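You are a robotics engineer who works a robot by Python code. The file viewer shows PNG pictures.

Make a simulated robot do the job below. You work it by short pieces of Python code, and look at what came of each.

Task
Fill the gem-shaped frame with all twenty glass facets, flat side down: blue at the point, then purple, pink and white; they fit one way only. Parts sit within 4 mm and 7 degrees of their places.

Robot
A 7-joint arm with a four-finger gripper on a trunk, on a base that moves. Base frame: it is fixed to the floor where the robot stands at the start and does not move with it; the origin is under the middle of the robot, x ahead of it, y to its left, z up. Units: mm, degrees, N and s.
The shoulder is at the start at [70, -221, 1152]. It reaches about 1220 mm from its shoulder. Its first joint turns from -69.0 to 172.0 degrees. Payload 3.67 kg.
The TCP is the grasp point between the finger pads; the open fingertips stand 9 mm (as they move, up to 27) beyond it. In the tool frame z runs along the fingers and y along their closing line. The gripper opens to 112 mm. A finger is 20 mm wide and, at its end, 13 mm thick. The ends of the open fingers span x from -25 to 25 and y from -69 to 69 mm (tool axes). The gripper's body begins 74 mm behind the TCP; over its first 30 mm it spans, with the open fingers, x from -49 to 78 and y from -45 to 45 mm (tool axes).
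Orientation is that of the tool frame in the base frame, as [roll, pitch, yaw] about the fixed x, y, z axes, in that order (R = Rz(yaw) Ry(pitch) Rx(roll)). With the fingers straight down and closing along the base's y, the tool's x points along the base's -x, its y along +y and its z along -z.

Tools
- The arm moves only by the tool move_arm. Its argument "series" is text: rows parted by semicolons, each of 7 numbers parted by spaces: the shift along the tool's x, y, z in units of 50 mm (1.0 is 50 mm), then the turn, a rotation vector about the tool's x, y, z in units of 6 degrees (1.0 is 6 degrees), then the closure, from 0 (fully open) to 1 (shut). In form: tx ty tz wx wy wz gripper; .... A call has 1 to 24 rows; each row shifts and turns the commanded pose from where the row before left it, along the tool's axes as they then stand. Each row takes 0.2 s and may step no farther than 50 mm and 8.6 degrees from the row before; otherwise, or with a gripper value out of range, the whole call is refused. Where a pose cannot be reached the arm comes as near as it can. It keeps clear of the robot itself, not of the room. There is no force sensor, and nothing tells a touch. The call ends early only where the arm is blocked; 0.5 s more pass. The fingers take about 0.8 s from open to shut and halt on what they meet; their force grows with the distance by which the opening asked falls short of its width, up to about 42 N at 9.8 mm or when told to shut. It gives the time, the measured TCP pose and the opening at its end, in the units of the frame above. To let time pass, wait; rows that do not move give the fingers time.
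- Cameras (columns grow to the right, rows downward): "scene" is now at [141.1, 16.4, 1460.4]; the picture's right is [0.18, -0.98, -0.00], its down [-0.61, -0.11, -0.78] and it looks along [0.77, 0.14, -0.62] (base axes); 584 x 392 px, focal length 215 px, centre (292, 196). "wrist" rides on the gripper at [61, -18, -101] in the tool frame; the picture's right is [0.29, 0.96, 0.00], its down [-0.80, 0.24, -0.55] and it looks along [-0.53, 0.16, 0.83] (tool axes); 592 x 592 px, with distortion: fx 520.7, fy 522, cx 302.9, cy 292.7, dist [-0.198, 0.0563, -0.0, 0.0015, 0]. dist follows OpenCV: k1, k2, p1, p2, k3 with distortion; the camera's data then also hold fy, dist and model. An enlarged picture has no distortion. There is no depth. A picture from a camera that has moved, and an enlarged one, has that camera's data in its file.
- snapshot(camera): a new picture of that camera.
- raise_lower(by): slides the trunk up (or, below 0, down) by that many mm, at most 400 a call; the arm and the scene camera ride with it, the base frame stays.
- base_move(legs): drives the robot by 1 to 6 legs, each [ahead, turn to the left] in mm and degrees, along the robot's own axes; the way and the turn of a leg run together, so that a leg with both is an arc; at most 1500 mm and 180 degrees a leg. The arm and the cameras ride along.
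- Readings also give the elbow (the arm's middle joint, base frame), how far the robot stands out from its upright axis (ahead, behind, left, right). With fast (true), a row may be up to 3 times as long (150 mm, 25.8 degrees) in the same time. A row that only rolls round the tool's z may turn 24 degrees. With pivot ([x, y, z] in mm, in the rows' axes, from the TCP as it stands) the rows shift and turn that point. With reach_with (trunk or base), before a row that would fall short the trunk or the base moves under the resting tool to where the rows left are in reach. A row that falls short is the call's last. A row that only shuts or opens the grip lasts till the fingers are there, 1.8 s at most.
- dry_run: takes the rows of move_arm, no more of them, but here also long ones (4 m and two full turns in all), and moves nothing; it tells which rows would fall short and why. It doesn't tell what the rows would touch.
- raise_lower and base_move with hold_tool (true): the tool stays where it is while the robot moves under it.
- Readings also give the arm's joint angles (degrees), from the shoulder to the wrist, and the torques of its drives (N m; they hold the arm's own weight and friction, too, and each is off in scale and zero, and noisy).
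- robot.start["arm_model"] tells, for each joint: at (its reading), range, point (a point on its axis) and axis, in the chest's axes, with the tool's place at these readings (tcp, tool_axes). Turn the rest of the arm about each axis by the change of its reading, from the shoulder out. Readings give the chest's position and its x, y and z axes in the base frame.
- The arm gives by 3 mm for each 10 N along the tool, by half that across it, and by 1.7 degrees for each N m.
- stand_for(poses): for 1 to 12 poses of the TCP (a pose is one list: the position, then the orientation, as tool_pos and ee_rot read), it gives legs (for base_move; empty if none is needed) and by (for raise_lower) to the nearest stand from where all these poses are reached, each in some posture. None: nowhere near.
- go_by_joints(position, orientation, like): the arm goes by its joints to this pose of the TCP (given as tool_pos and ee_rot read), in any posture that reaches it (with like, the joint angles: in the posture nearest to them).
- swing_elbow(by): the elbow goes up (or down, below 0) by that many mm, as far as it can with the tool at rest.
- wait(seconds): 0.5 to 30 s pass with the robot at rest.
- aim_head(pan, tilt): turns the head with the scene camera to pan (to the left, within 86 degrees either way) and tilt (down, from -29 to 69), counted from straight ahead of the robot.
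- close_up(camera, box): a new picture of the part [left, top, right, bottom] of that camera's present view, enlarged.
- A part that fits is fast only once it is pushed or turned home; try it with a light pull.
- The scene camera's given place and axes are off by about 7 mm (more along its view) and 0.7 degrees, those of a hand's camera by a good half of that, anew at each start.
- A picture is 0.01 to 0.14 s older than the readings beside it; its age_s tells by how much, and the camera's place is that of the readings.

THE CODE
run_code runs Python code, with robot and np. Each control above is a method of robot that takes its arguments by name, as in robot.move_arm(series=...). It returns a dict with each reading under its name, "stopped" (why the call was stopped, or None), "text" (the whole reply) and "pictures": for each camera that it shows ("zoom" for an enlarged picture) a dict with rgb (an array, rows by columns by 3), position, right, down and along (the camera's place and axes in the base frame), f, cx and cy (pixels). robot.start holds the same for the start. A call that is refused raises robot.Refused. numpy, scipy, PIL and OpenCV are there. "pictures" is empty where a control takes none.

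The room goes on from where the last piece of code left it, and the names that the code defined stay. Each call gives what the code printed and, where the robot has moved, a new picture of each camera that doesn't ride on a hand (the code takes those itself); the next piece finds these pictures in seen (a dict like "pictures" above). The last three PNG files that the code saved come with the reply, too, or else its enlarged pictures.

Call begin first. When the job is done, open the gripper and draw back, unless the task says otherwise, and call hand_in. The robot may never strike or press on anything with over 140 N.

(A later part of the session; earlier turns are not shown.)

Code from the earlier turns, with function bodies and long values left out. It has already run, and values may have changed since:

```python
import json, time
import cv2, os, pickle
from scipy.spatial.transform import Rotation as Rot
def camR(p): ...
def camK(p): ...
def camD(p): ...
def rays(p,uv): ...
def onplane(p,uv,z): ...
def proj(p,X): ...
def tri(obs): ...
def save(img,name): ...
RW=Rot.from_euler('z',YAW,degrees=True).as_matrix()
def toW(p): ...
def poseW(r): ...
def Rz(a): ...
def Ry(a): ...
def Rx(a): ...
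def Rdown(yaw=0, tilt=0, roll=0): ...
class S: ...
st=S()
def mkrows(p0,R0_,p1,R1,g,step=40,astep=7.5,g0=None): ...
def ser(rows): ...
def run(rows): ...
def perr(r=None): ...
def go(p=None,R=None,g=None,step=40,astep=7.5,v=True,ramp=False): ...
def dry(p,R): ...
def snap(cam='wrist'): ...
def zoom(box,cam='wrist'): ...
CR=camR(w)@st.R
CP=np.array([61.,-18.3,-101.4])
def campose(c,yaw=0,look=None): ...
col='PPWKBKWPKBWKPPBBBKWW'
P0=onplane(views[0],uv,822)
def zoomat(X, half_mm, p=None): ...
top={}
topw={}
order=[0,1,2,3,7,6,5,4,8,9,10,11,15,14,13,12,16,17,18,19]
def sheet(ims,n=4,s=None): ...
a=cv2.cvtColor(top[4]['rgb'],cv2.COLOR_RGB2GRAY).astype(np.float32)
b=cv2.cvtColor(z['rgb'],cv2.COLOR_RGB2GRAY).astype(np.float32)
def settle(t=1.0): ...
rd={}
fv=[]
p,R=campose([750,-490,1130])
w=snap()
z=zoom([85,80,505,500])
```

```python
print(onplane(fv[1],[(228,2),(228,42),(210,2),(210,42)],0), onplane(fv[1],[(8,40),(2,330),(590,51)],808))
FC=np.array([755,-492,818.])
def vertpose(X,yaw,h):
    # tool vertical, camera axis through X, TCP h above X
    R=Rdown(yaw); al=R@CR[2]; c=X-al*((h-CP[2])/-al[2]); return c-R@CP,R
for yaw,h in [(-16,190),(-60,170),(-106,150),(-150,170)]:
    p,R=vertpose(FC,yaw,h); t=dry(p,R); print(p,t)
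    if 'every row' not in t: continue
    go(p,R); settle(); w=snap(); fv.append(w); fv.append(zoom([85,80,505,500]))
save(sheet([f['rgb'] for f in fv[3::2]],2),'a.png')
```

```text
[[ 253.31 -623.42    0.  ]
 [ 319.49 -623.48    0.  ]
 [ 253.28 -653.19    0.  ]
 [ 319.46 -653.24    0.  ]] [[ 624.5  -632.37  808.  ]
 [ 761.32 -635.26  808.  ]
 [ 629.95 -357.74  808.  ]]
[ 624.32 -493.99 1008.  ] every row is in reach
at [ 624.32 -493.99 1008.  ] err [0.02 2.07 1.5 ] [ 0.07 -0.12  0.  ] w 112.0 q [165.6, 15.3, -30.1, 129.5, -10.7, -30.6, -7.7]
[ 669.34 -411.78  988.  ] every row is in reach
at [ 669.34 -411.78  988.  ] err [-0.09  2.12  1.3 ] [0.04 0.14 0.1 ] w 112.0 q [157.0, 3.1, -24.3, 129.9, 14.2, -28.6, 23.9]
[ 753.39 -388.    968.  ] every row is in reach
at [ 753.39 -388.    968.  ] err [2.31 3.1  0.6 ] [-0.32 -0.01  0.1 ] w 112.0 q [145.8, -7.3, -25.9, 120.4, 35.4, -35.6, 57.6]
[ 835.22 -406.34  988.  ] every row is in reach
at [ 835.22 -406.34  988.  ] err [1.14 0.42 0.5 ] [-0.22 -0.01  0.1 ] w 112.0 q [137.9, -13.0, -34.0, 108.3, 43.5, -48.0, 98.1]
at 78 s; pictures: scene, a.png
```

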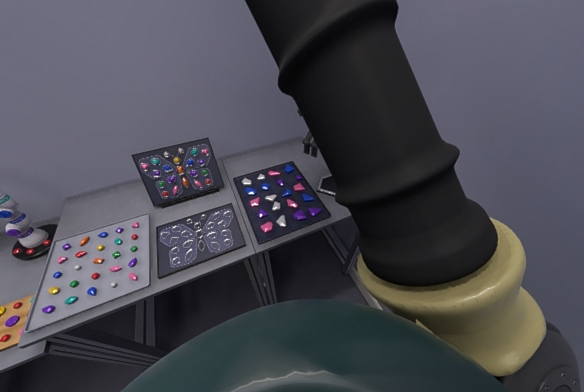

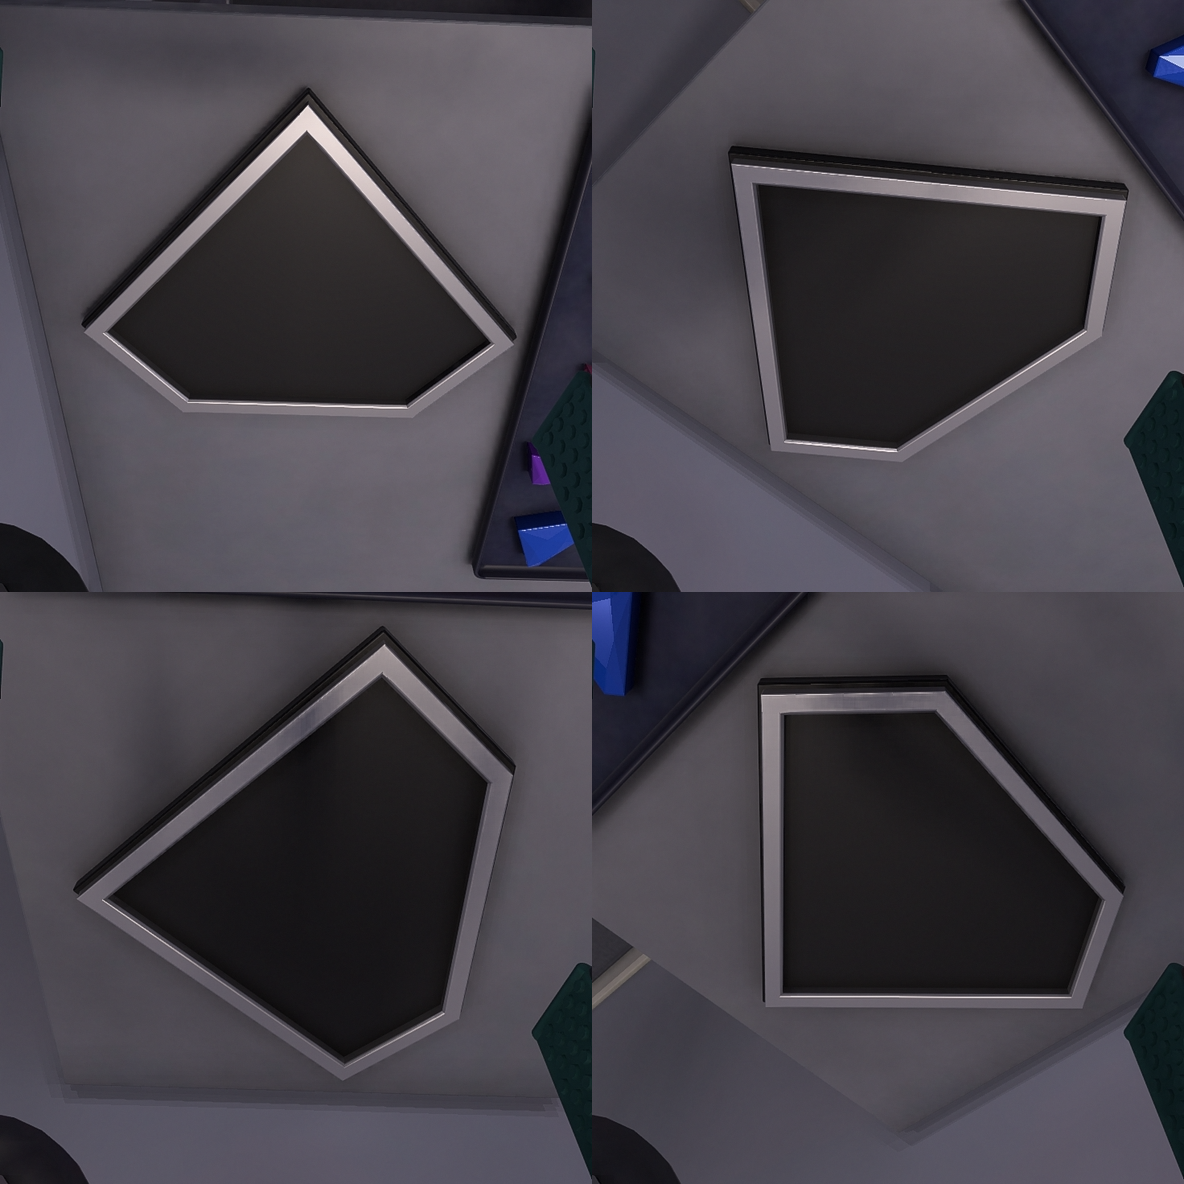

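```python
from scipy.optimize import least_squares
from scipy.ndimage import map_coordinates, gaussian_filter, gaussian_filter1d
obs={1:[(303,131),(69,374),(158,479),(432,484),(524,382),(303,102),(47,373),(150,497),(440,502),(548,382)],
3:[(308,131),(103,334),(188,403),(408,406),(494,344),(308,106),(85,332),(184,412),(412,417),(514,343)],
5:np.array([(753,183),(785,442),(897,450),(1088,331),(1105,216),(732,164),(773,451),(902,462),(1101,336),(1126,200)])-[592,0],
7:np.array([(104,899),(344,1062),(446,1013),(491,783),(382,674),(78,898),(343,1080),(458,1020),(514,774),(384,645)])-[0,592],
9:np.array([(781,996),(1071,996),(1103,899),(937,711),(781,713),(766,1007),(1083,1008),(1123,896),(946,691),(761,695)])-[592,592]}
def adj(p,he=np.zeros(6),d=np.zeros(6)):
    # he: mount error (tool frame: mm, deg); d: pose error (world: mm, deg about camera)
    q=dict(p); Rc=camR(p); Rt=Rc.T@CR   # tool rot
    Rc2=Rot.from_rotvec(np.radians(d[3:])).as_matrix()@Rt@Rot.from_rotvec(np.radians(he[3:])).as_matrix()@CR.T
    q['position']=p['position']+Rt@he[:3]+d[:3]; q['right'],q['down'],q['along']=Rc2.T
    return q
ks=list(obs)
X0=onplane(fv[1],obs[1],818)
def res(x):
    he=x[:6]; X=np.c_[x[6:26].reshape(10,2),np.full(10,x[26])]; out=[he[:3]/3,he[3:]/0.4]
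    for j,k in enumerate(ks):
        d=x[27+6*j:33+6*j]; out+= [(proj(adj(fv[k],he,d),X)-obs[k]).ravel()/0.8, d[:3]/0.7,d[3:]/0.08]
    return np.concatenate(out)
x0=np.r_[np.zeros(6),X0[:,:2].ravel(),818,np.zeros(6*len(ks))]
s=least_squares(res,x0); x=s.x
cov=np.linalg.inv(s.jac.T@s.jac); sd=np.sqrt(np.diag(cov))
print(x[:6],sd[:6]); print(x[6:26].reshape(10,2),x[26],sd[26]); print(x[27:].reshape(-1,6)); print(np.sqrt(np.mean(s.fun**2)))
HE=x[:6].copy(); FI=x[6:16].reshape(5,2).copy(); FO=x[16:26].reshape(5,2).copy(); FZ=x[26]
print([np.linalg.norm(FI[i]-FI[(i+1)%5]) for i in range(5)], np.linalg.norm(FI[1]-FI[4]))
for nm,ob in [('corner',[(fv[1],(8,40)),(fv[7],(62,1085-592))])]:
    print(tri([(adj(a,HE),b) for a,b in ob]))
```

```text
[ 2.48 -1.94  2.13 -0.02 -0.2  -0.06] [1.72 1.11 2.44 0.1  0.11 0.3 ]
[[ 665.94 -493.88]
 [ 777.87 -600.1 ]
 [ 825.97 -559.72]
 [ 828.39 -434.59]
 [ 781.71 -392.53]
 [ 654.08 -493.8 ]
 [ 777.63 -610.71]
 [ 833.77 -563.78]
 [ 836.49 -431.06]
 [ 781.49 -381.95]] 816.9063775729746 1.6923933462630694
[[-0.46  0.43 -0.83  0.05  0.05  0.  ]
 [ 0.25 -1.07 -0.02 -0.05 -0.02 -0.07]
 [-0.04  0.36  0.02  0.01 -0.   -0.01]
 [ 0.41  0.36  0.38 -0.04  0.03  0.07]
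 [-0.15 -0.07  0.45 -0.02 -0.01 -0.02]]
0.8975618611177747
[np.float64(154.31318944849716), np.float64(62.80934823605531), np.float64(125.14923345649018), np.float64(62.838284258047516), np.float64(153.8693964733964)] 207.609869088063
(array([ 617.6 , -636.59,  800.59]), [array([ 0.2 , -4.06]), array([ 3.41, -0.3 ])])
at 78 s; pictures: none, as the robot has not moved
```

```python
from scipy.spatial import ConvexHull
NV=[5,5,5,7,5,6,5,5,4,4,5,5,5,5,5,7,5,6,4,6]
def segpiece(img,c):
    f=cv2.GaussianBlur(img.astype(np.float32),(0,0),1.0)
    r,g,b=f[...,0],f[...,1],f[...,2]
    if c=='P': m=(b-g)>35
    elif c=='B': m=(b-r)>40
    elif c=='K': m=(r-g)>35
    else: m=g>90
    m=m|(g>130)
    n,l,stt,cen=cv2.connectedComponentsWithStats(m.astype(np.uint8))
    k=1+np.argmin([np.linalg.norm(cen[j]-296) if stt[j,4]>3000 else 1e9 for j in range(1,n)])
    cs,_=cv2.findContours((l==k).astype(np.uint8),cv2.RETR_EXTERNAL,cv2.CHAIN_APPROX_NONE)
    return max(cs,key=len)[:,0].astype(float)
def reduce_poly(c,n):
    h=[c[j] for j in ConvexHull(c).vertices]
    while len(h)>n:
        a=[abs(np.cross(np.r_[h[j]-h[j-1],0],np.r_[h[(j+1)%len(h)]-h[j],0])[2]) for j in range(len(h))]
        h.pop(int(np.argmin(a)))
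    return np.array(h)
def cross2(a,b): return a[...,0]*b[...,1]-a[...,1]*b[...,0]
def linefit(P):
    m=P.mean(0); u,s,vt=np.linalg.svd(P-m); n=vt[1]; return n,n@m
def refine_poly(img,V,sr=5):
    f=cv2.GaussianBlur(np.sqrt(img.astype(np.float32)),(0,0),0.8); L=[]
    for j in range(len(V)):
        a,b=V[j],V[(j+1)%len(V)]; d=b-a; l=np.linalg.norm(d); d/=l; n=np.array([d[1],-d[0]])
        if n@(a-V.mean(0))<0: n=-n
        ts=np.linspace(4,l-4,max(6,int(l/3))); ss=np.arange(-sr,sr+.01,.25)
        G=a+ts[:,None,None]*d+ss[None,:,None]*n
        I=np.stack([map_coordinates(f[...,k],[G[...,1],G[...,0]],order=1) for k in range(3)],-1)
        g=-np.gradient(I,axis=1).sum(-1); g=np.clip(g,0,None)
        k=g.argmax(1); w=g*(abs(ss[None]-ss[k][:,None])<=1.5); o=(w*ss).sum(1)/np.maximum(w.sum(1),1e-9)
        P=a+ts[:,None]*d+o[:,None]*n
        nn,c=linefit(P); e=abs(P@nn-c); P=P[e<=max(0.5,np.percentile(e,80))]; L.append(linefit(P))
    return np.array([np.linalg.solve([L[j-1][0],L[j][0]],[L[j-1][1],L[j][1]]) for j in range(len(V))])
pix={};ims=[]
for i in range(20):
    c=segpiece(top[i]['rgb'],col[i]); V=reduce_poly(c,NV[i]); V=refine_poly(top[i]['rgb'],V,6); V=refine_poly(top[i]['rgb'],V,3); pix[i]=V
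    im=np.clip(top[i]['rgb']*1.3,0,255).astype(np.uint8).copy()
    for j,v in enumerate(V):
        cv2.circle(im,tuple(np.round(v*16).astype(int)),48,(0,255,0),1,cv2.LINE_AA,4); cv2.putText(im,str(j),tuple((v+(v-V.mean(0))/np.linalg.norm(v-V.mean(0))*14+[-5,5]).astype(int)),0,0.5,(255,255,0),1)
    im=im[96:516,96:516].copy(); cv2.putText(im,str(i),(5,25),0,0.9,(0,255,255),2); ims.append(im)
save(sheet(ims[:9],3),'a.png'); save(sheet(ims[9:15],3),'b.png'); save(sheet(ims[15:],3),'c.png')
```

```text
at 78 s; pictures: a.png, b.png, c.png
```

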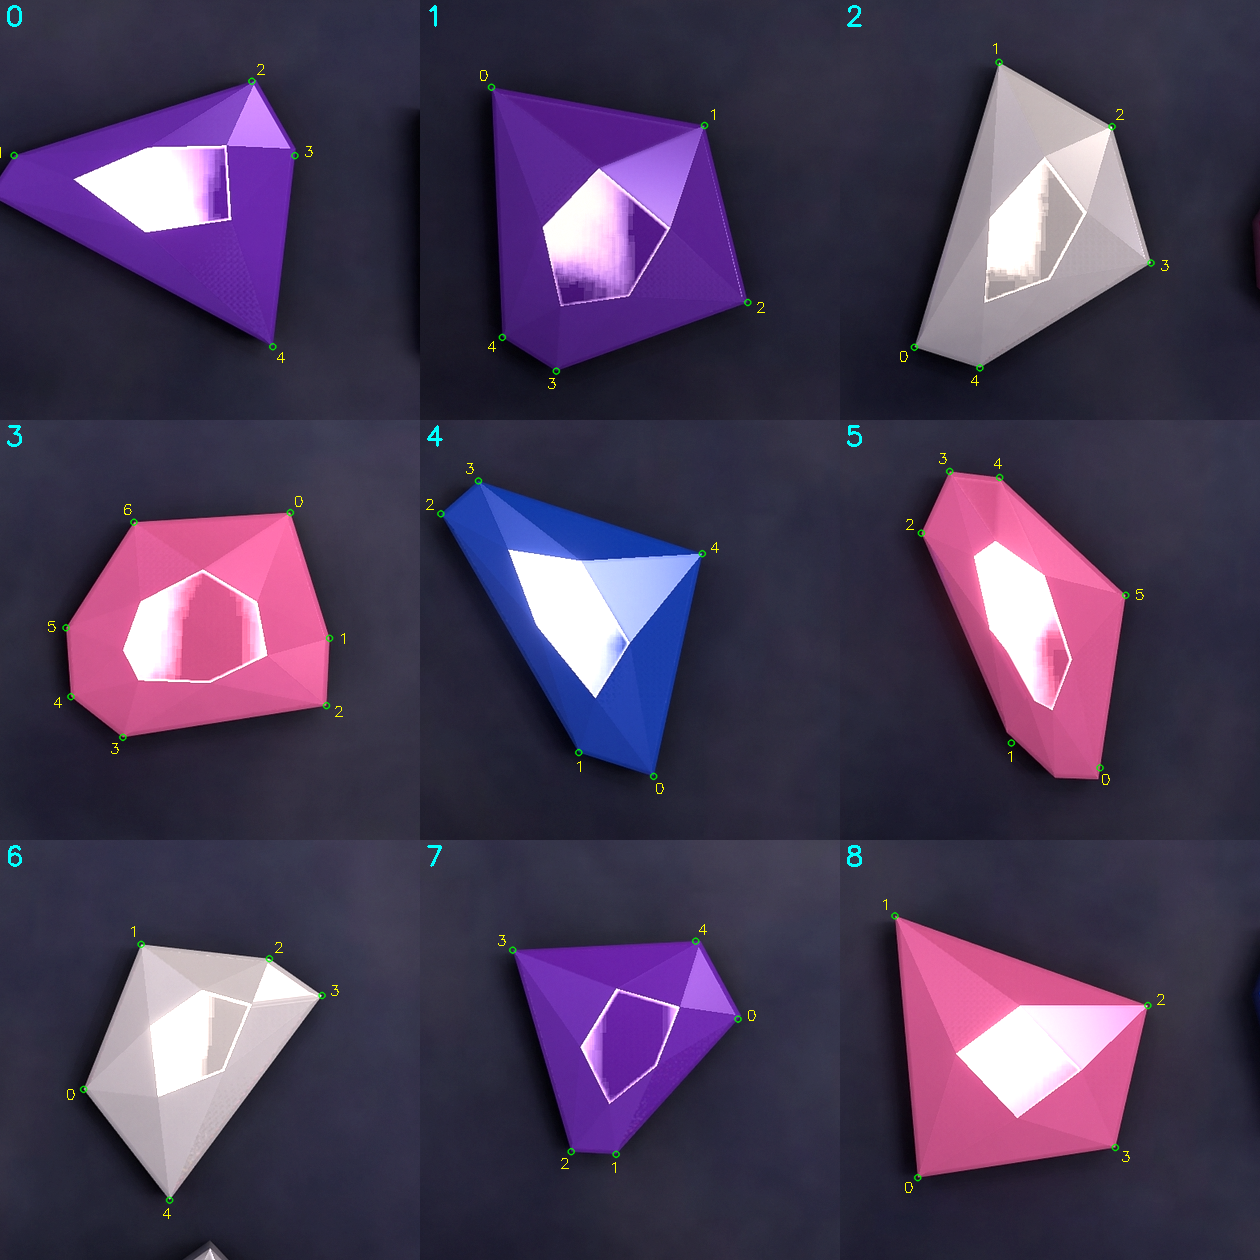

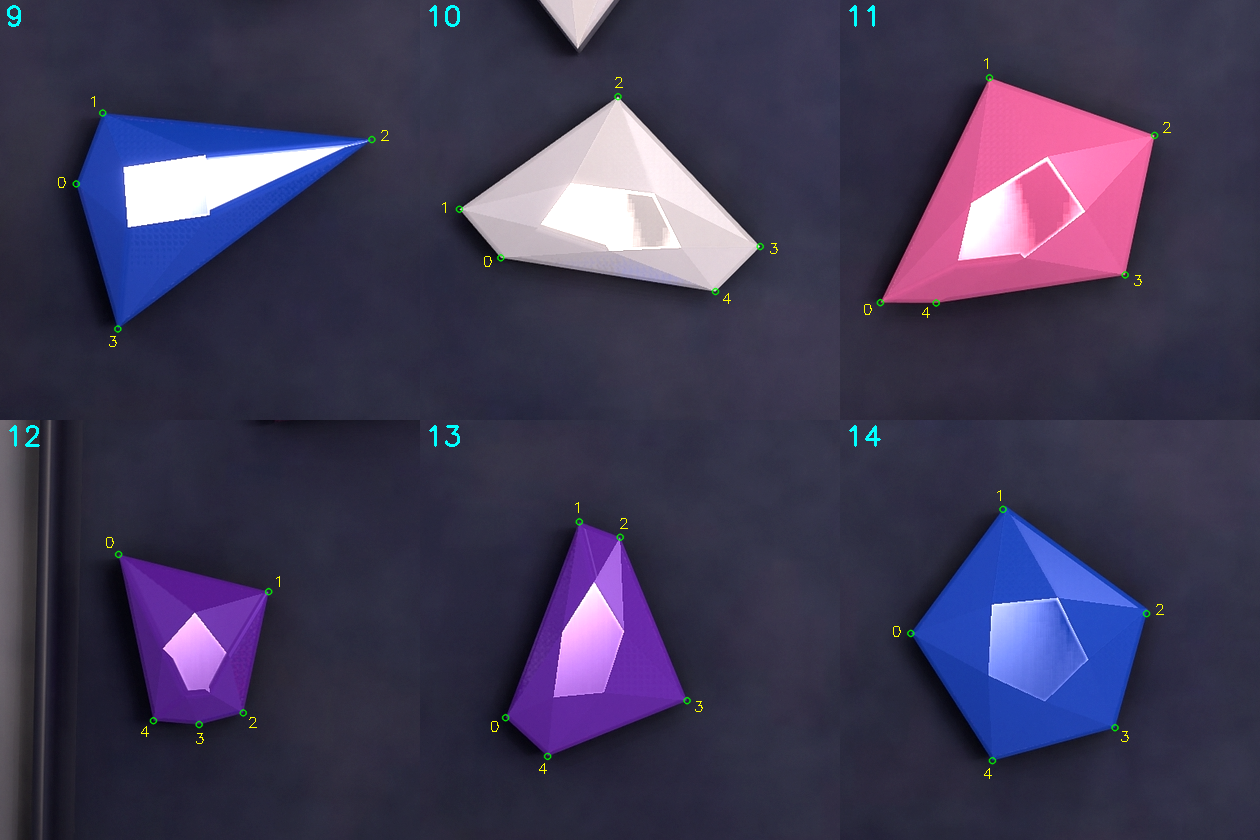

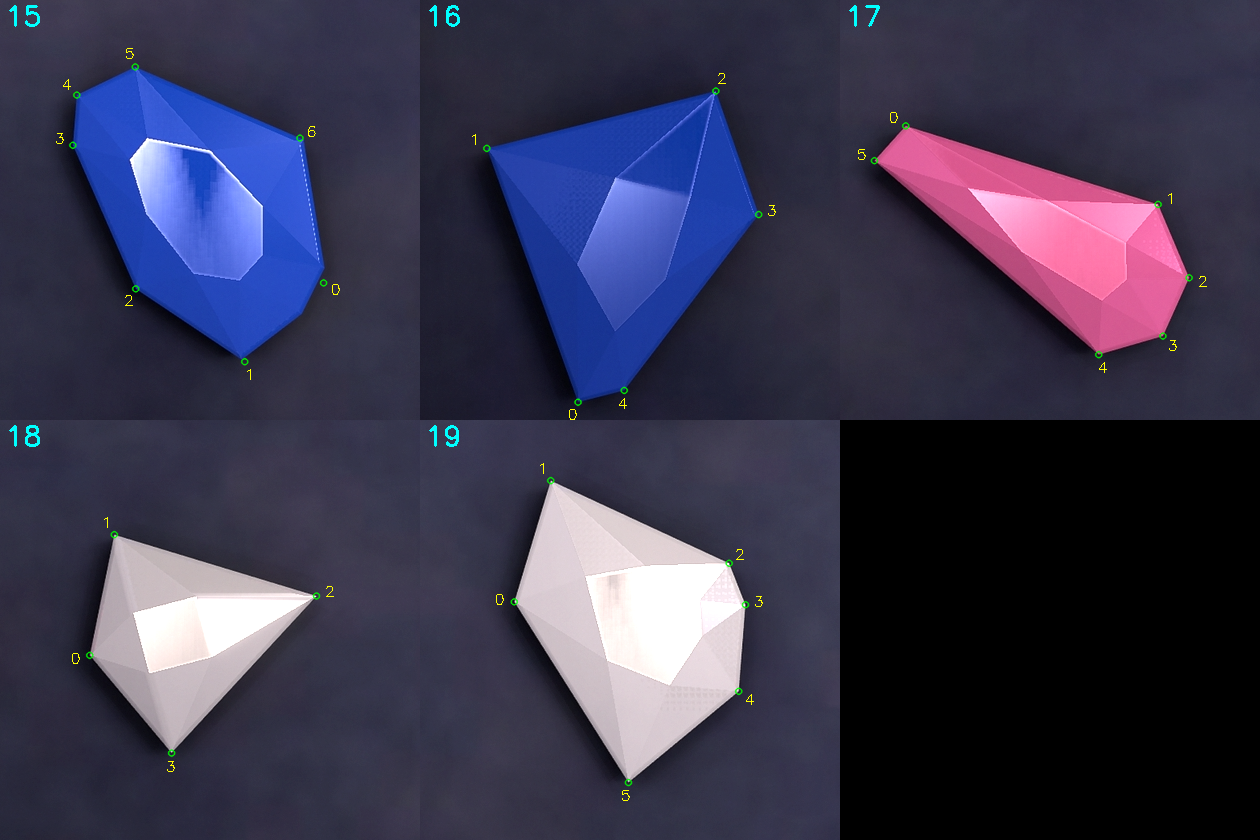

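```python
NV[5]=7;NV[15]=8
for i in (5,15):
    c=segpiece(top[i]['rgb'],col[i]); V=reduce_poly(c,NV[i]); V=refine_poly(top[i]['rgb'],V,6); V=refine_poly(top[i]['rgb'],V,3); pix[i]=V; print(V)
tv=[]
for X,yaw,h in [((850,-290,818),-150,140),((780,-260,818),-90,140),((740,-230,818),-16,130),((860,-200,818),40,140),((800,-200,818),90,140)]:
    p,R=vertpose(np.array(X,float),yaw,h); t=dry(p,R); print(p,t)
    if 'every row' not in t: continue
    go(p,R); settle(); tv.append(snap()); 
    for b in ([90,20,340,270],[280,20,530,270],[90,250,340,500],[240,250,490,500]): tv.append(zoom(b))
save(sheet([f['rgb'] for f in tv[0::5]],3),'a.png')
save(sheet([f['rgb'] for f in tv[11:15]],2),'b.png')
```

```text
[[353.83 454.95]
 [310.51 453.33]
 [262.45 408.22]
 [176.87 208.57]
 [205.19 146.92]
 [255.16 152.99]
 [381.23 270.78]]
[[417.55 368.84]
 [397.37 409.4 ]
 [337.21 455.23]
 [231.25 384.35]
 [168.4  240.77]
 [172.33 190.55]
 [230.76 162.44]
 [395.49 233.53]]
[ 916.52 -218.93  958.  ] every row is in reach
at [ 916.52 -218.93  958.  ] err [-1.64 -0.81  3.1 ] [-0.22 -0.01  0.2 ] w 112.0 q [138.9, -12.8, -11.8, 100.5, 25.9, -42.6, 129.8]
[ 751.71 -166.86  958.  ] every row is in reach
at [ 751.71 -166.86  958.  ] err [-0.37  0.89 -0.3 ] [ 0.  -0.2  0.1] w 112.0 q [151.5, -5.1, 3.8, 124.1, 5.9, -27.0, 90.5]
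[ 649.34 -231.42  948.  ] every row is in reach
at [ 649.34 -231.42  948.  ] err [0.11 1.84 0.7 ] [ 0.23 -0.27  0.2 ] w 112.0 q [156.2, 10.5, 3.6, 138.0, -31.5, -21.1, 44.6]
[ 806.83 -281.54  958.  ] every row is in reach
at [ 806.83 -281.54  958.  ] err [0.51 1.91 0.1 ] [-0.  -0.   0.2] w 112.0 q [145.3, 28.9, 14.5, 116.0, -49.5, -44.0, -3.9]
[ 828.29 -293.14  958.  ] every row is in reach
at [ 828.29 -293.14  958.  ] err [-1.86  1.21 -0.1 ] [0.1 0.3 0.3] w 112.0 q [140.7, 37.8, 23.2, 113.1, -59.3, -53.0, -48.9]
at 93 s; pictures: scene, a.png, b.png
```

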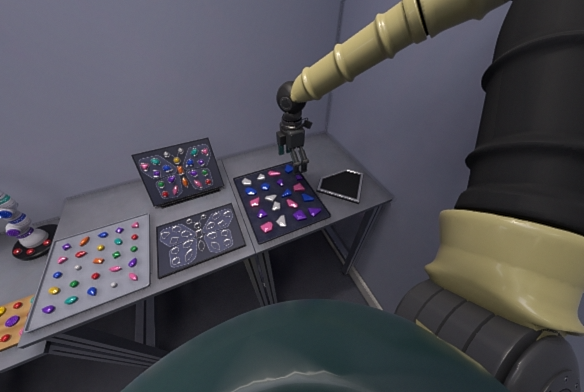

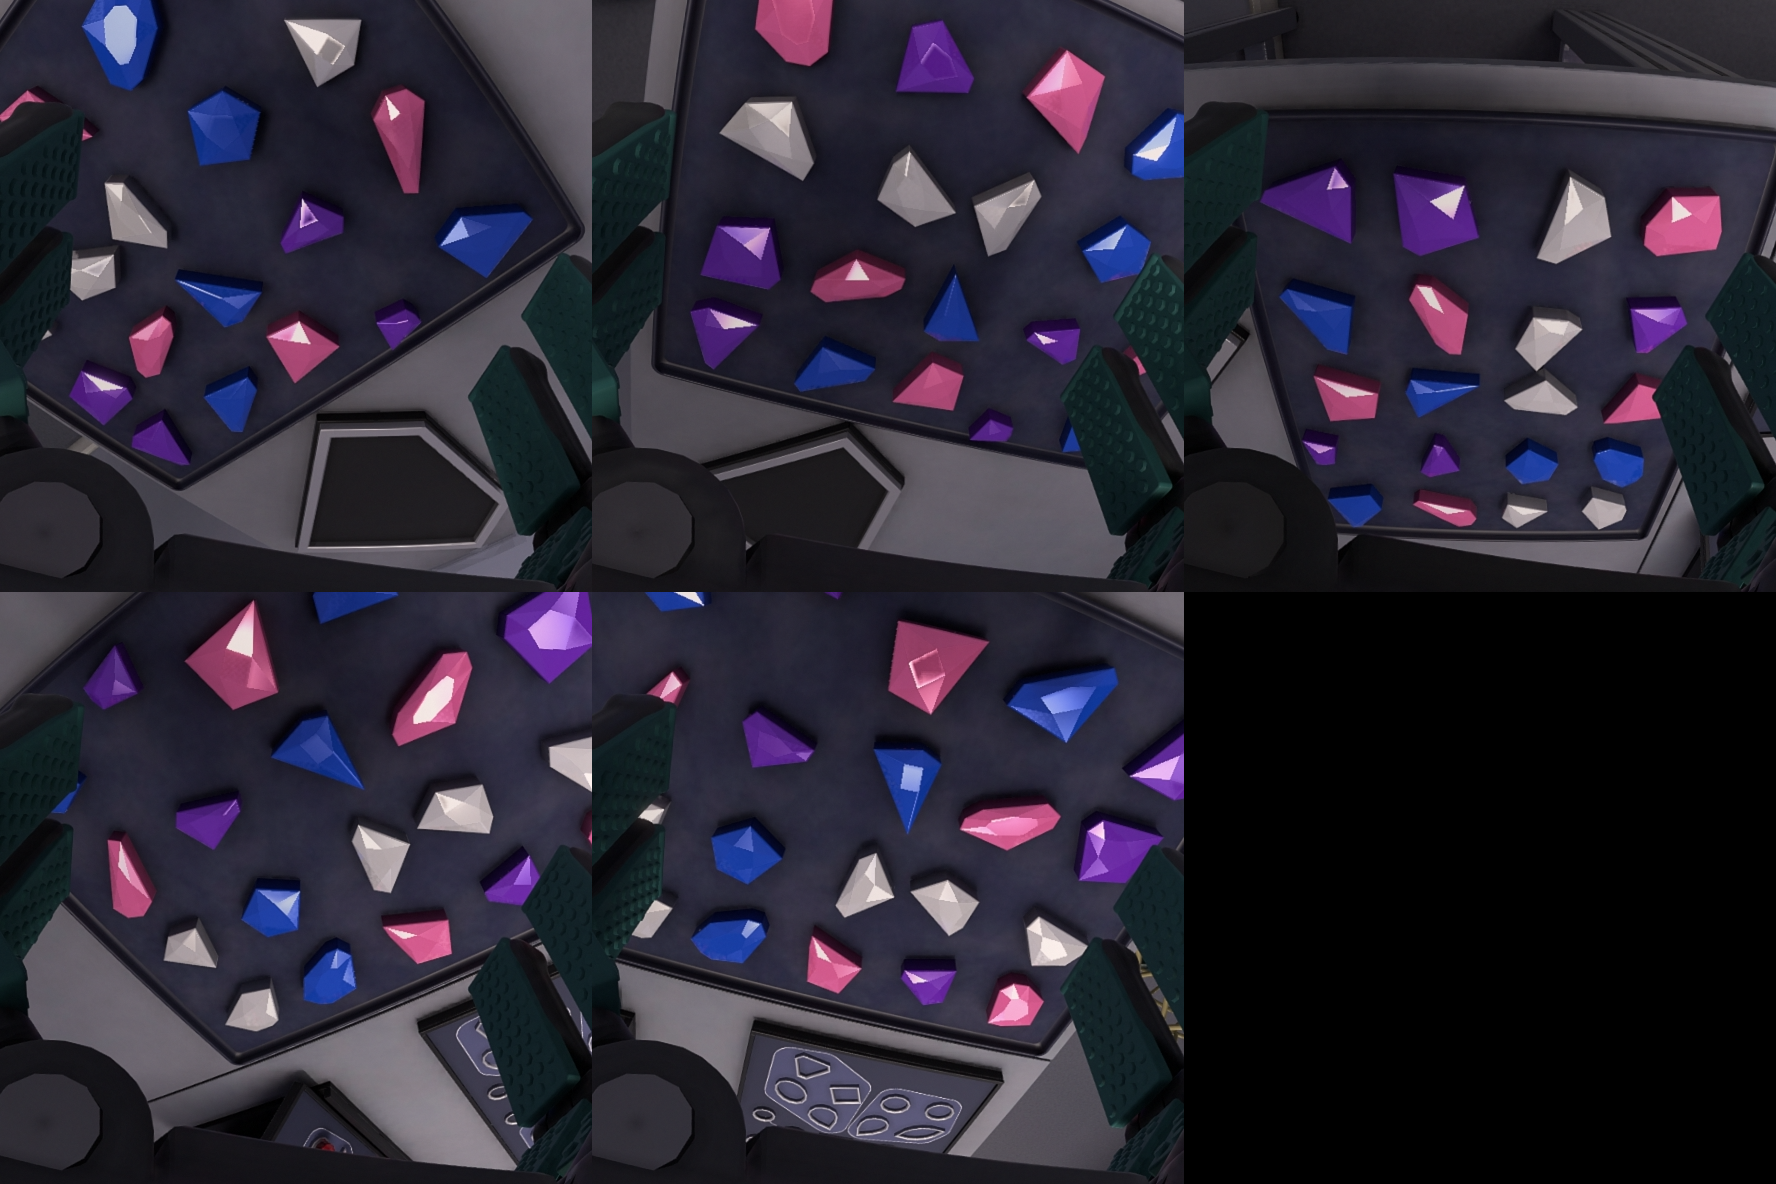

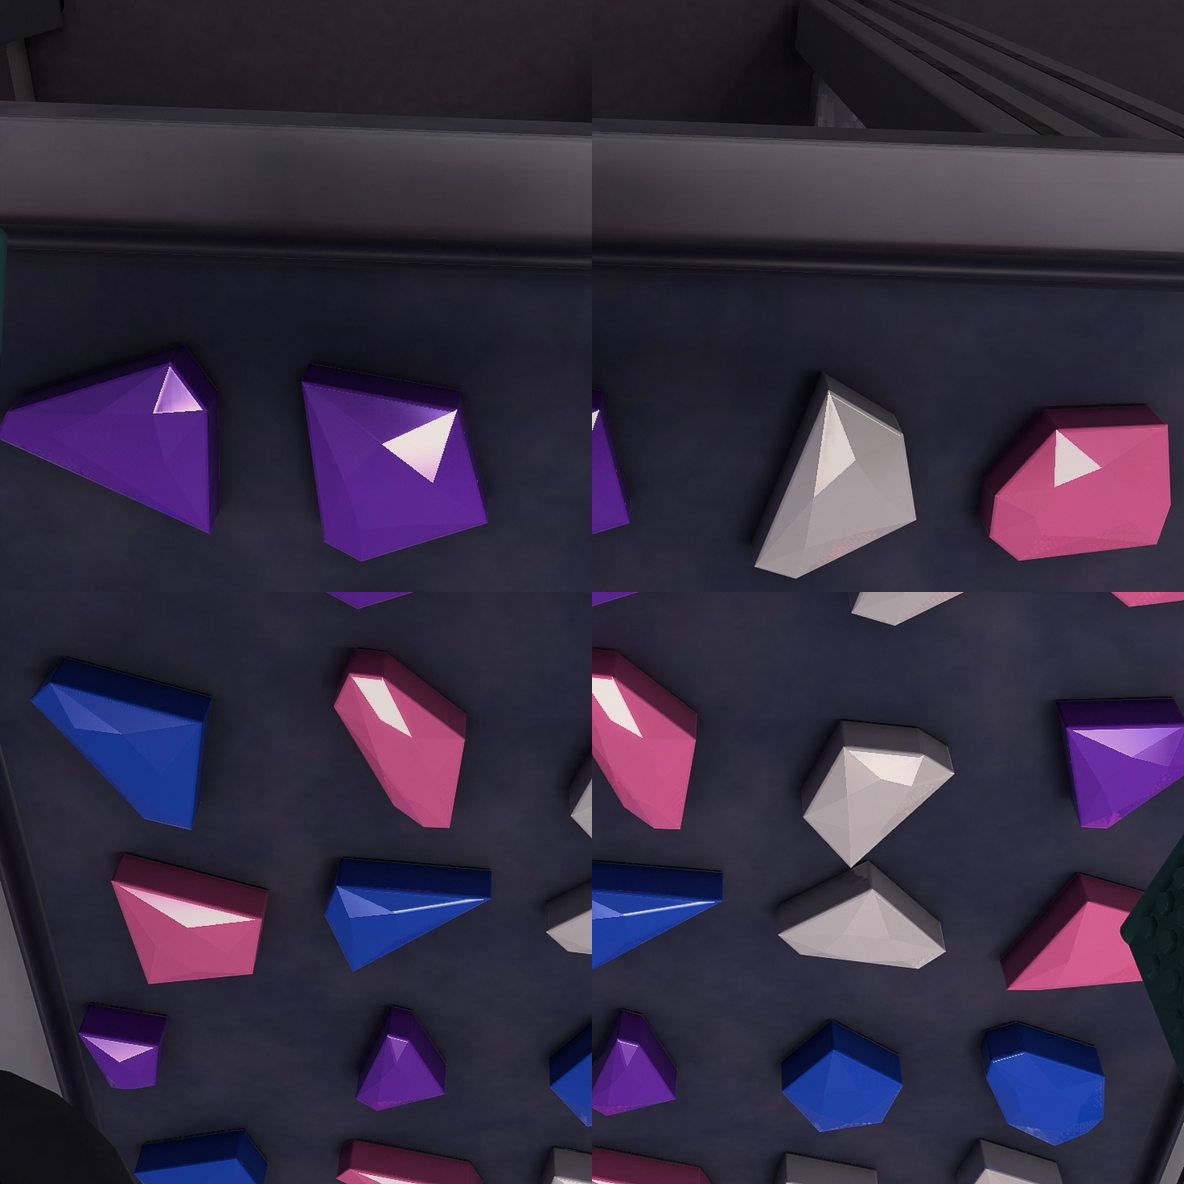

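```python
def info():
    r=st.last; print('elbow',RW.T@np.array(r['elbow']),'out',r['stands out'],'q',r['joint angles'],'chest',RW.T@np.array(r['chest position']))
info()
go([800,-260,990],Rdown(30)); info()
go([780,-260,1000],Rdown(-30)); info()
```

```text
elbow [ 511.13 -528.21 1455.3 ] out [757.0, 280.0, 300.0, 626.0] q [140.6, 37.8, 23.2, 113.0, -59.2, -53.0, -48.8] chest [ 148.38   -0.86 1152.4 ]
at [ 800. -260.  990.] err [ 0.57  0.75 -1.1 ] [ 0.22  0.01 -0.3 ] w 112.0 q [148.6, 26.1, 14.5, 117.0, -44.6, -44.4, 4.9]
elbow [ 495.85 -441.27 1536.4 ] out [722.0, 280.0, 300.0, 531.0] q [148.6, 26.1, 14.5, 117.0, -44.6, -44.4, 4.9] chest [ 148.44   -0.99 1152.5 ]
at [ 780. -260. 1000.] err [-0.19  1.5  -1.3 ] [ 0.09 -0.05 -0.  ] w 112.0 q [153.4, 13.5, 4.5, 119.9, -24.3, -36.2, 48.1]
elbow [ 478.04 -338.86 1586.9 ] out [696.0, 280.0, 300.0, 415.0] q [153.4, 13.5, 4.5, 119.9, -24.3, -36.2, 48.1] chest [ 148.55   -0.71 1152.1 ]
at 97 s; pictures: scene
```

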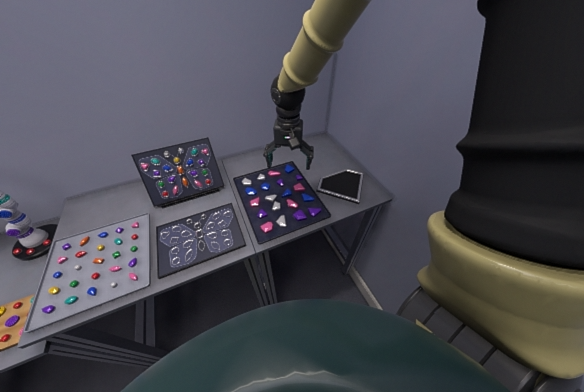

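```python
def prep(p,sig=0.8):
    if 'fi' not in p: p['fi']=cv2.GaussianBlur(np.sqrt(p['rgb'].astype(np.float32)),(0,0),sig)
    return p['fi']
# mask of gripper at full opening in raw wrist pic
GM=np.zeros((592,592),np.uint8)
for poly in ([(0,95),(90,95),(90,230),(80,330),(40,430),(120,450),(165,525),(600,580),(592,592),(0,592)],[(592,245),(555,245),(515,315),(500,340),(460,395),(510,545),(505,592),(592,592)]):
    cv2.fillPoly(GM,[np.array(poly)],1)
RAW=dict(f=520.7,fy=522.,cx=302.9,cy=292.7,dist=[-0.198,0.0563,0,0.0015,0])
def rawuv(p,X):
    q=dict(RAW); q.update({k:p[k] for k in ('position','right','down','along')}); return proj(p=q,X=X)
def search(p,cam,Xs,Ds,sr,pol=None,thr=0.08):
    # Xs 3D samples, Ds 3D edge directions; returns measured pts, normals, ok
    f=prep(p); u=proj(cam,Xs); t=proj(cam,Xs+Ds*0.5)-u; t/=np.linalg.norm(t,axis=1,keepdims=True)+1e-12; n=np.c_[t[:,1],-t[:,0]]
    ss=np.arange(-sr-1,sr+1.01,0.5); I=0
    for o in (-1.5,0,1.5):
        G=u[:,None]+ss[None,:,None]*n[:,None]+o*t[:,None]
        I=I+np.stack([map_coordinates(f[...,k],[G[...,1],G[...,0]],order=1,mode='nearest') for k in range(3)],-1)/3
    dI=np.gradient(I,axis=1)*2
    g=np.linalg.norm(dI,axis=-1)
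    gw=g*np.exp(-0.5*(ss/(sr*0.9))**2)[None]
    k=gw[:,1:-1].argmax(1)+1; ar=np.arange(len(k))
    ok=(g[ar,k]>thr)&(k>1)&(k<len(ss)-2)
    w=g**2*(abs(ss[None]-ss[k][:,None])<=1.0); o=(w*ss).sum(1)/np.maximum(w.sum(1),1e-12)
    H,W=f.shape[:2]; ok&=(u[:,0]>3)&(u[:,0]<W-4)&(u[:,1]>3)&(u[:,1]<H-4)
    return u+o[:,None]*n,n,ok,g[ar,k]
def ccw(V): return V if cross2(V,np.roll(V,-1,0)).sum()>0 else V[::-1].copy()
def area(V): return 0.5*cross2(V,np.roll(V,-1,0)).sum()
def centroid(V):
    c=cross2(V,np.roll(V,-1,0)); return ((V+np.roll(V,-1,0))*c[:,None]).sum(0)/(3*c.sum())
ZT=810.;HG=10.
PV={i:ccw(onplane(adj(top[i],HE),pix[i],ZT+HG)[:,:2]) for i in range(20)}
def draw(p,cam,polys,color=(0,255,0),im=None,gain=1.3):
    im=np.clip(p['rgb']*gain,0,255).astype(np.uint8) if im is None else im
    for P in polys:
        u=proj(cam,P)
        if np.abs(u).max()<1e4: cv2.polylines(im,[np.round(u*16).astype(np.int32)],True,color,1,cv2.LINE_AA,4)
    return im
def z3(V,z): return np.c_[V,np.full(len(V),z)]
ims=[]
for k in (3,9,13,24):
    cam=adj(tv[k],HE); ims.append(draw(tv[k],cam,[z3(PV[i],ZT+HG) for i in PV]))
save(sheet(ims,2),'a.png')
print(sum(area(PV[i]) for i in PV), abs(area(FI)))
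```

```text
18081.62158626211 19707.892103988983
at 97 s; pictures: a.png
```

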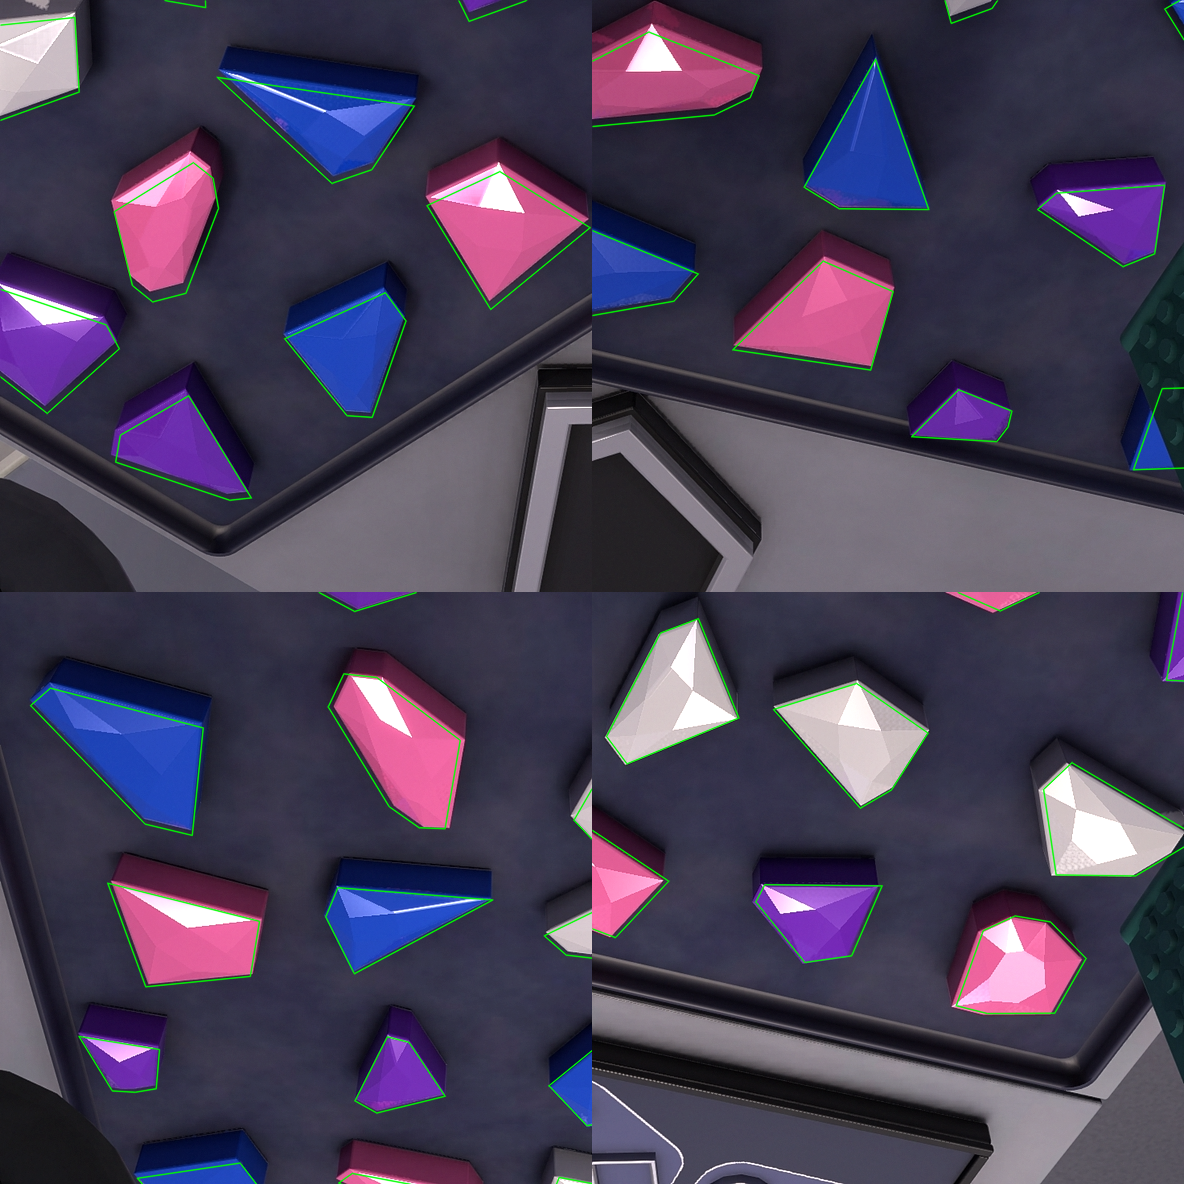

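```python
groups=[[topw[i],top[i]] for i in range(20)]+[tv[5*j:5*j+5] for j in range(5)]
off=np.cumsum([0]+[len(PV[i]) for i in range(20)]); NVt=off[-1]
def unpack(x):
    return x[:6],x[6],x[7],x[8:8+2*NVt].reshape(-1,2),x[8+2*NVt:].reshape(-1,6)
xb=np.r_[HE,ZT+HG,ZT,np.vstack([PV[i] for i in range(20)]).ravel(),np.zeros(6*len(groups))]
def collect(x,srmm,bottom=True):
    he,zg,zb,V,D=unpack(x); M=[]
    for gi,gr in enumerate(groups):
        for p in gr:
            cam=adj(p,he,D[gi]); ia=[];ib=[];tt=[];lv=[]
            for i in range(20):
                n=off[i+1]-off[i]
                for j in range(n):
                    a=off[i]+j;b=off[i]+(j+1)%n; d=V[b]-V[a]; l=np.linalg.norm(d); nn=np.array([d[1],-d[0]])/l
                    w=cam['position']-np.r_[(V[a]+V[b])/2,zg]; facing=(w[:2]@nn)/w[2]
                    ts=np.linspace(1.5/l,1-1.5/l,max(2,int(l/6)))
                    lvls=[]
                    if -1.0<facing<0.0 or facing>0.35: lvls.append(1)
                    if facing>0.35 and bottom and col[i]!='W': lvls.append(0)
                    for L in lvls:
                        ia+=[a]*len(ts);ib+=[b]*len(ts);tt+=list(ts);lv+=[L]*len(ts)
            ia,ib,tt,lv=map(np.array,(ia,ib,tt,lv))
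            X=np.c_[V[ia]*(1-tt[:,None])+V[ib]*tt[:,None],np.where(lv,zg,zb)]; Dd=np.c_[V[ib]-V[ia],0*tt]; Dd/=np.linalg.norm(Dd,axis=1,keepdims=True)
            sc=p['f']/280
            m,n,ok,g=search(p,cam,X,Dd,max(1.5,srmm*sc))
            ru=rawuv(cam,X); ok&=(ru>8).all(1)&(ru<584).all(1); ri=np.clip(ru,0,591).astype(int); ok&=GM[ri[:,1],ri[:,0]]==0
            cc=(X-cam['position'])@camR(cam).T; ok&=np.hypot(cc[:,0],cc[:,1])/cc[:,2]<0.8
            if ok.sum(): M.append((gi,p,ia[ok],ib[ok],tt[ok],lv[ok],m[ok],n[ok]))
    return M
from scipy.sparse import lil_matrix
def solveBA(x,M,fs):
    def resb(x):
        he,zg,zb,V,D=unpack(x); out=[(he-HE)/np.array([1.7,1.1,2.4,.1,.11,.3]),(D/np.array([.7,.7,.7,.08,.08,.08])).ravel()]
        for gi,p,ia,ib,tt,lv,m,n in M:
            X=np.c_[V[ia]*(1-tt[:,None])+V[ib]*tt[:,None],np.where(lv,zg,zb)]
            e=((proj(adj(p,he,D[gi]),X)-m)*n).sum(1)/fs
            out.append(np.sign(e)*np.sqrt(np.log1p(e*e))*0.7)
        return np.concatenate(out)
    for it in range(3):
        r0=resb(x); J=np.zeros((len(r0),len(x)))
        for k in range(len(x)):
            y=x.copy(); y[k]+=1e-4; J[:,k]=(resb(y)-r0)/1e-4
        H=J.T@J; x=x-np.linalg.solve(H+1e-6*np.eye(len(x)),J.T@r0)
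    return x,np.sqrt(np.diag(np.linalg.inv(H))),r0
t0=time.time()
for srmm,fs,bt in [(2.5,3,False),(1.5,1.5,False),(1.5,1,True)]:
    M=collect(xb,srmm,bt)
    if not bt: 
        pass
    try: xb,sd,r0=solveBA(xb,M,fs)
    except np.linalg.LinAlgError:
        print('sing'); M=collect(xb,srmm,True); xb,sd,r0=solveBA(xb,M,fs)
    print(xb[:8],sd[:8],len(r0),np.median(abs(r0)),time.time()-t0)
he,zg,zb,V,D=unpack(xb); print(D)
ims=[]
for k in (3,9,13,24):
    cam=adj(tv[k],he,D[20+k//5]); ims.append(draw(tv[k],cam,[z3(V[off[i]:off[i+1]],z) for i in range(20) for z in (zg,zb)]))
save(sheet(ims,2),'a.png')
```

```text
sing
[  1.65  -1.89   3.27   0.03  -0.25  -0.33 818.58 807.72] [0.42 0.39 0.87 0.05 0.05 0.09 0.79 0.8 ] 6732 0.060168421374057354 58.14793801307678
sing
[  1.54  -1.84   3.37   0.05  -0.25  -0.36 818.33 807.39] [0.38 0.32 0.83 0.04 0.04 0.07 0.75 0.76] 6951 0.09248754519980605 112.58279275894165
[  1.48  -1.84   3.47   0.05  -0.25  -0.37 818.2  807.31] [0.37 0.3  0.81 0.03 0.03 0.07 0.74 0.74] 6975 0.1407962027615718 140.48578143119812
[[ 0.09  0.07 -0.21  0.01  0.01  0.01]
 [ 0.07  0.05  0.65  0.01 -0.02  0.06]
 [ 0.05 -0.04  0.47  0.02 -0.02  0.04]
 [-0.18  0.12  0.47  0.01 -0.    0.04]
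 [-0.21 -0.27 -0.21 -0.03  0.01 -0.03]
 [ 0.54  0.75 -0.46  0.05 -0.04 -0.01]
 [-0.78 -0.7   0.95 -0.04  0.03 -0.01]
 [-0.29 -0.   -0.12  0.    0.01  0.07]
 [ 0.49  0.67 -0.56  0.02 -0.03 -0.06]
 [ 0.3  -0.29  0.57  0.01 -0.04 -0.04]
 [-0.81  0.54  0.49  0.03  0.    0.01]
 [-0.06  0.39  0.21  0.01 -0.01  0.08]
 [ 0.31  0.04  0.04  0.01 -0.02 -0.03]
 [ 0.21  0.26 -0.02  0.05 -0.01  0.05]
 [ 0.98  0.61  0.07  0.04 -0.06 -0.03]
 [ 0.05 -0.65 -0.37 -0.04 -0.01  0.05]
 [-0.31 -0.3  -0.29 -0.02  0.   -0.07]
 [-0.87  0.02 -0.76 -0.01  0.04 -0.03]
 [ 0.22 -0.51 -0.11 -0.04 -0.02 -0.03]
 [ 0.22  0.1  -0.2   0.01 -0.02 -0.  ]
 [-0.43 -0.07  0.2   0.03 -0.03 -0.04]
 [ 0.26 -0.24 -0.55  0.03  0.04  0.04]
 [-0.43 -0.19 -0.01 -0.04  0.02  0.02]
 [ 0.97 -0.24  0.47 -0.05 -0.04 -0.08]
 [-0.32 -0.08 -0.7  -0.05  0.02 -0.03]]
at 97 s; pictures: a.png
```

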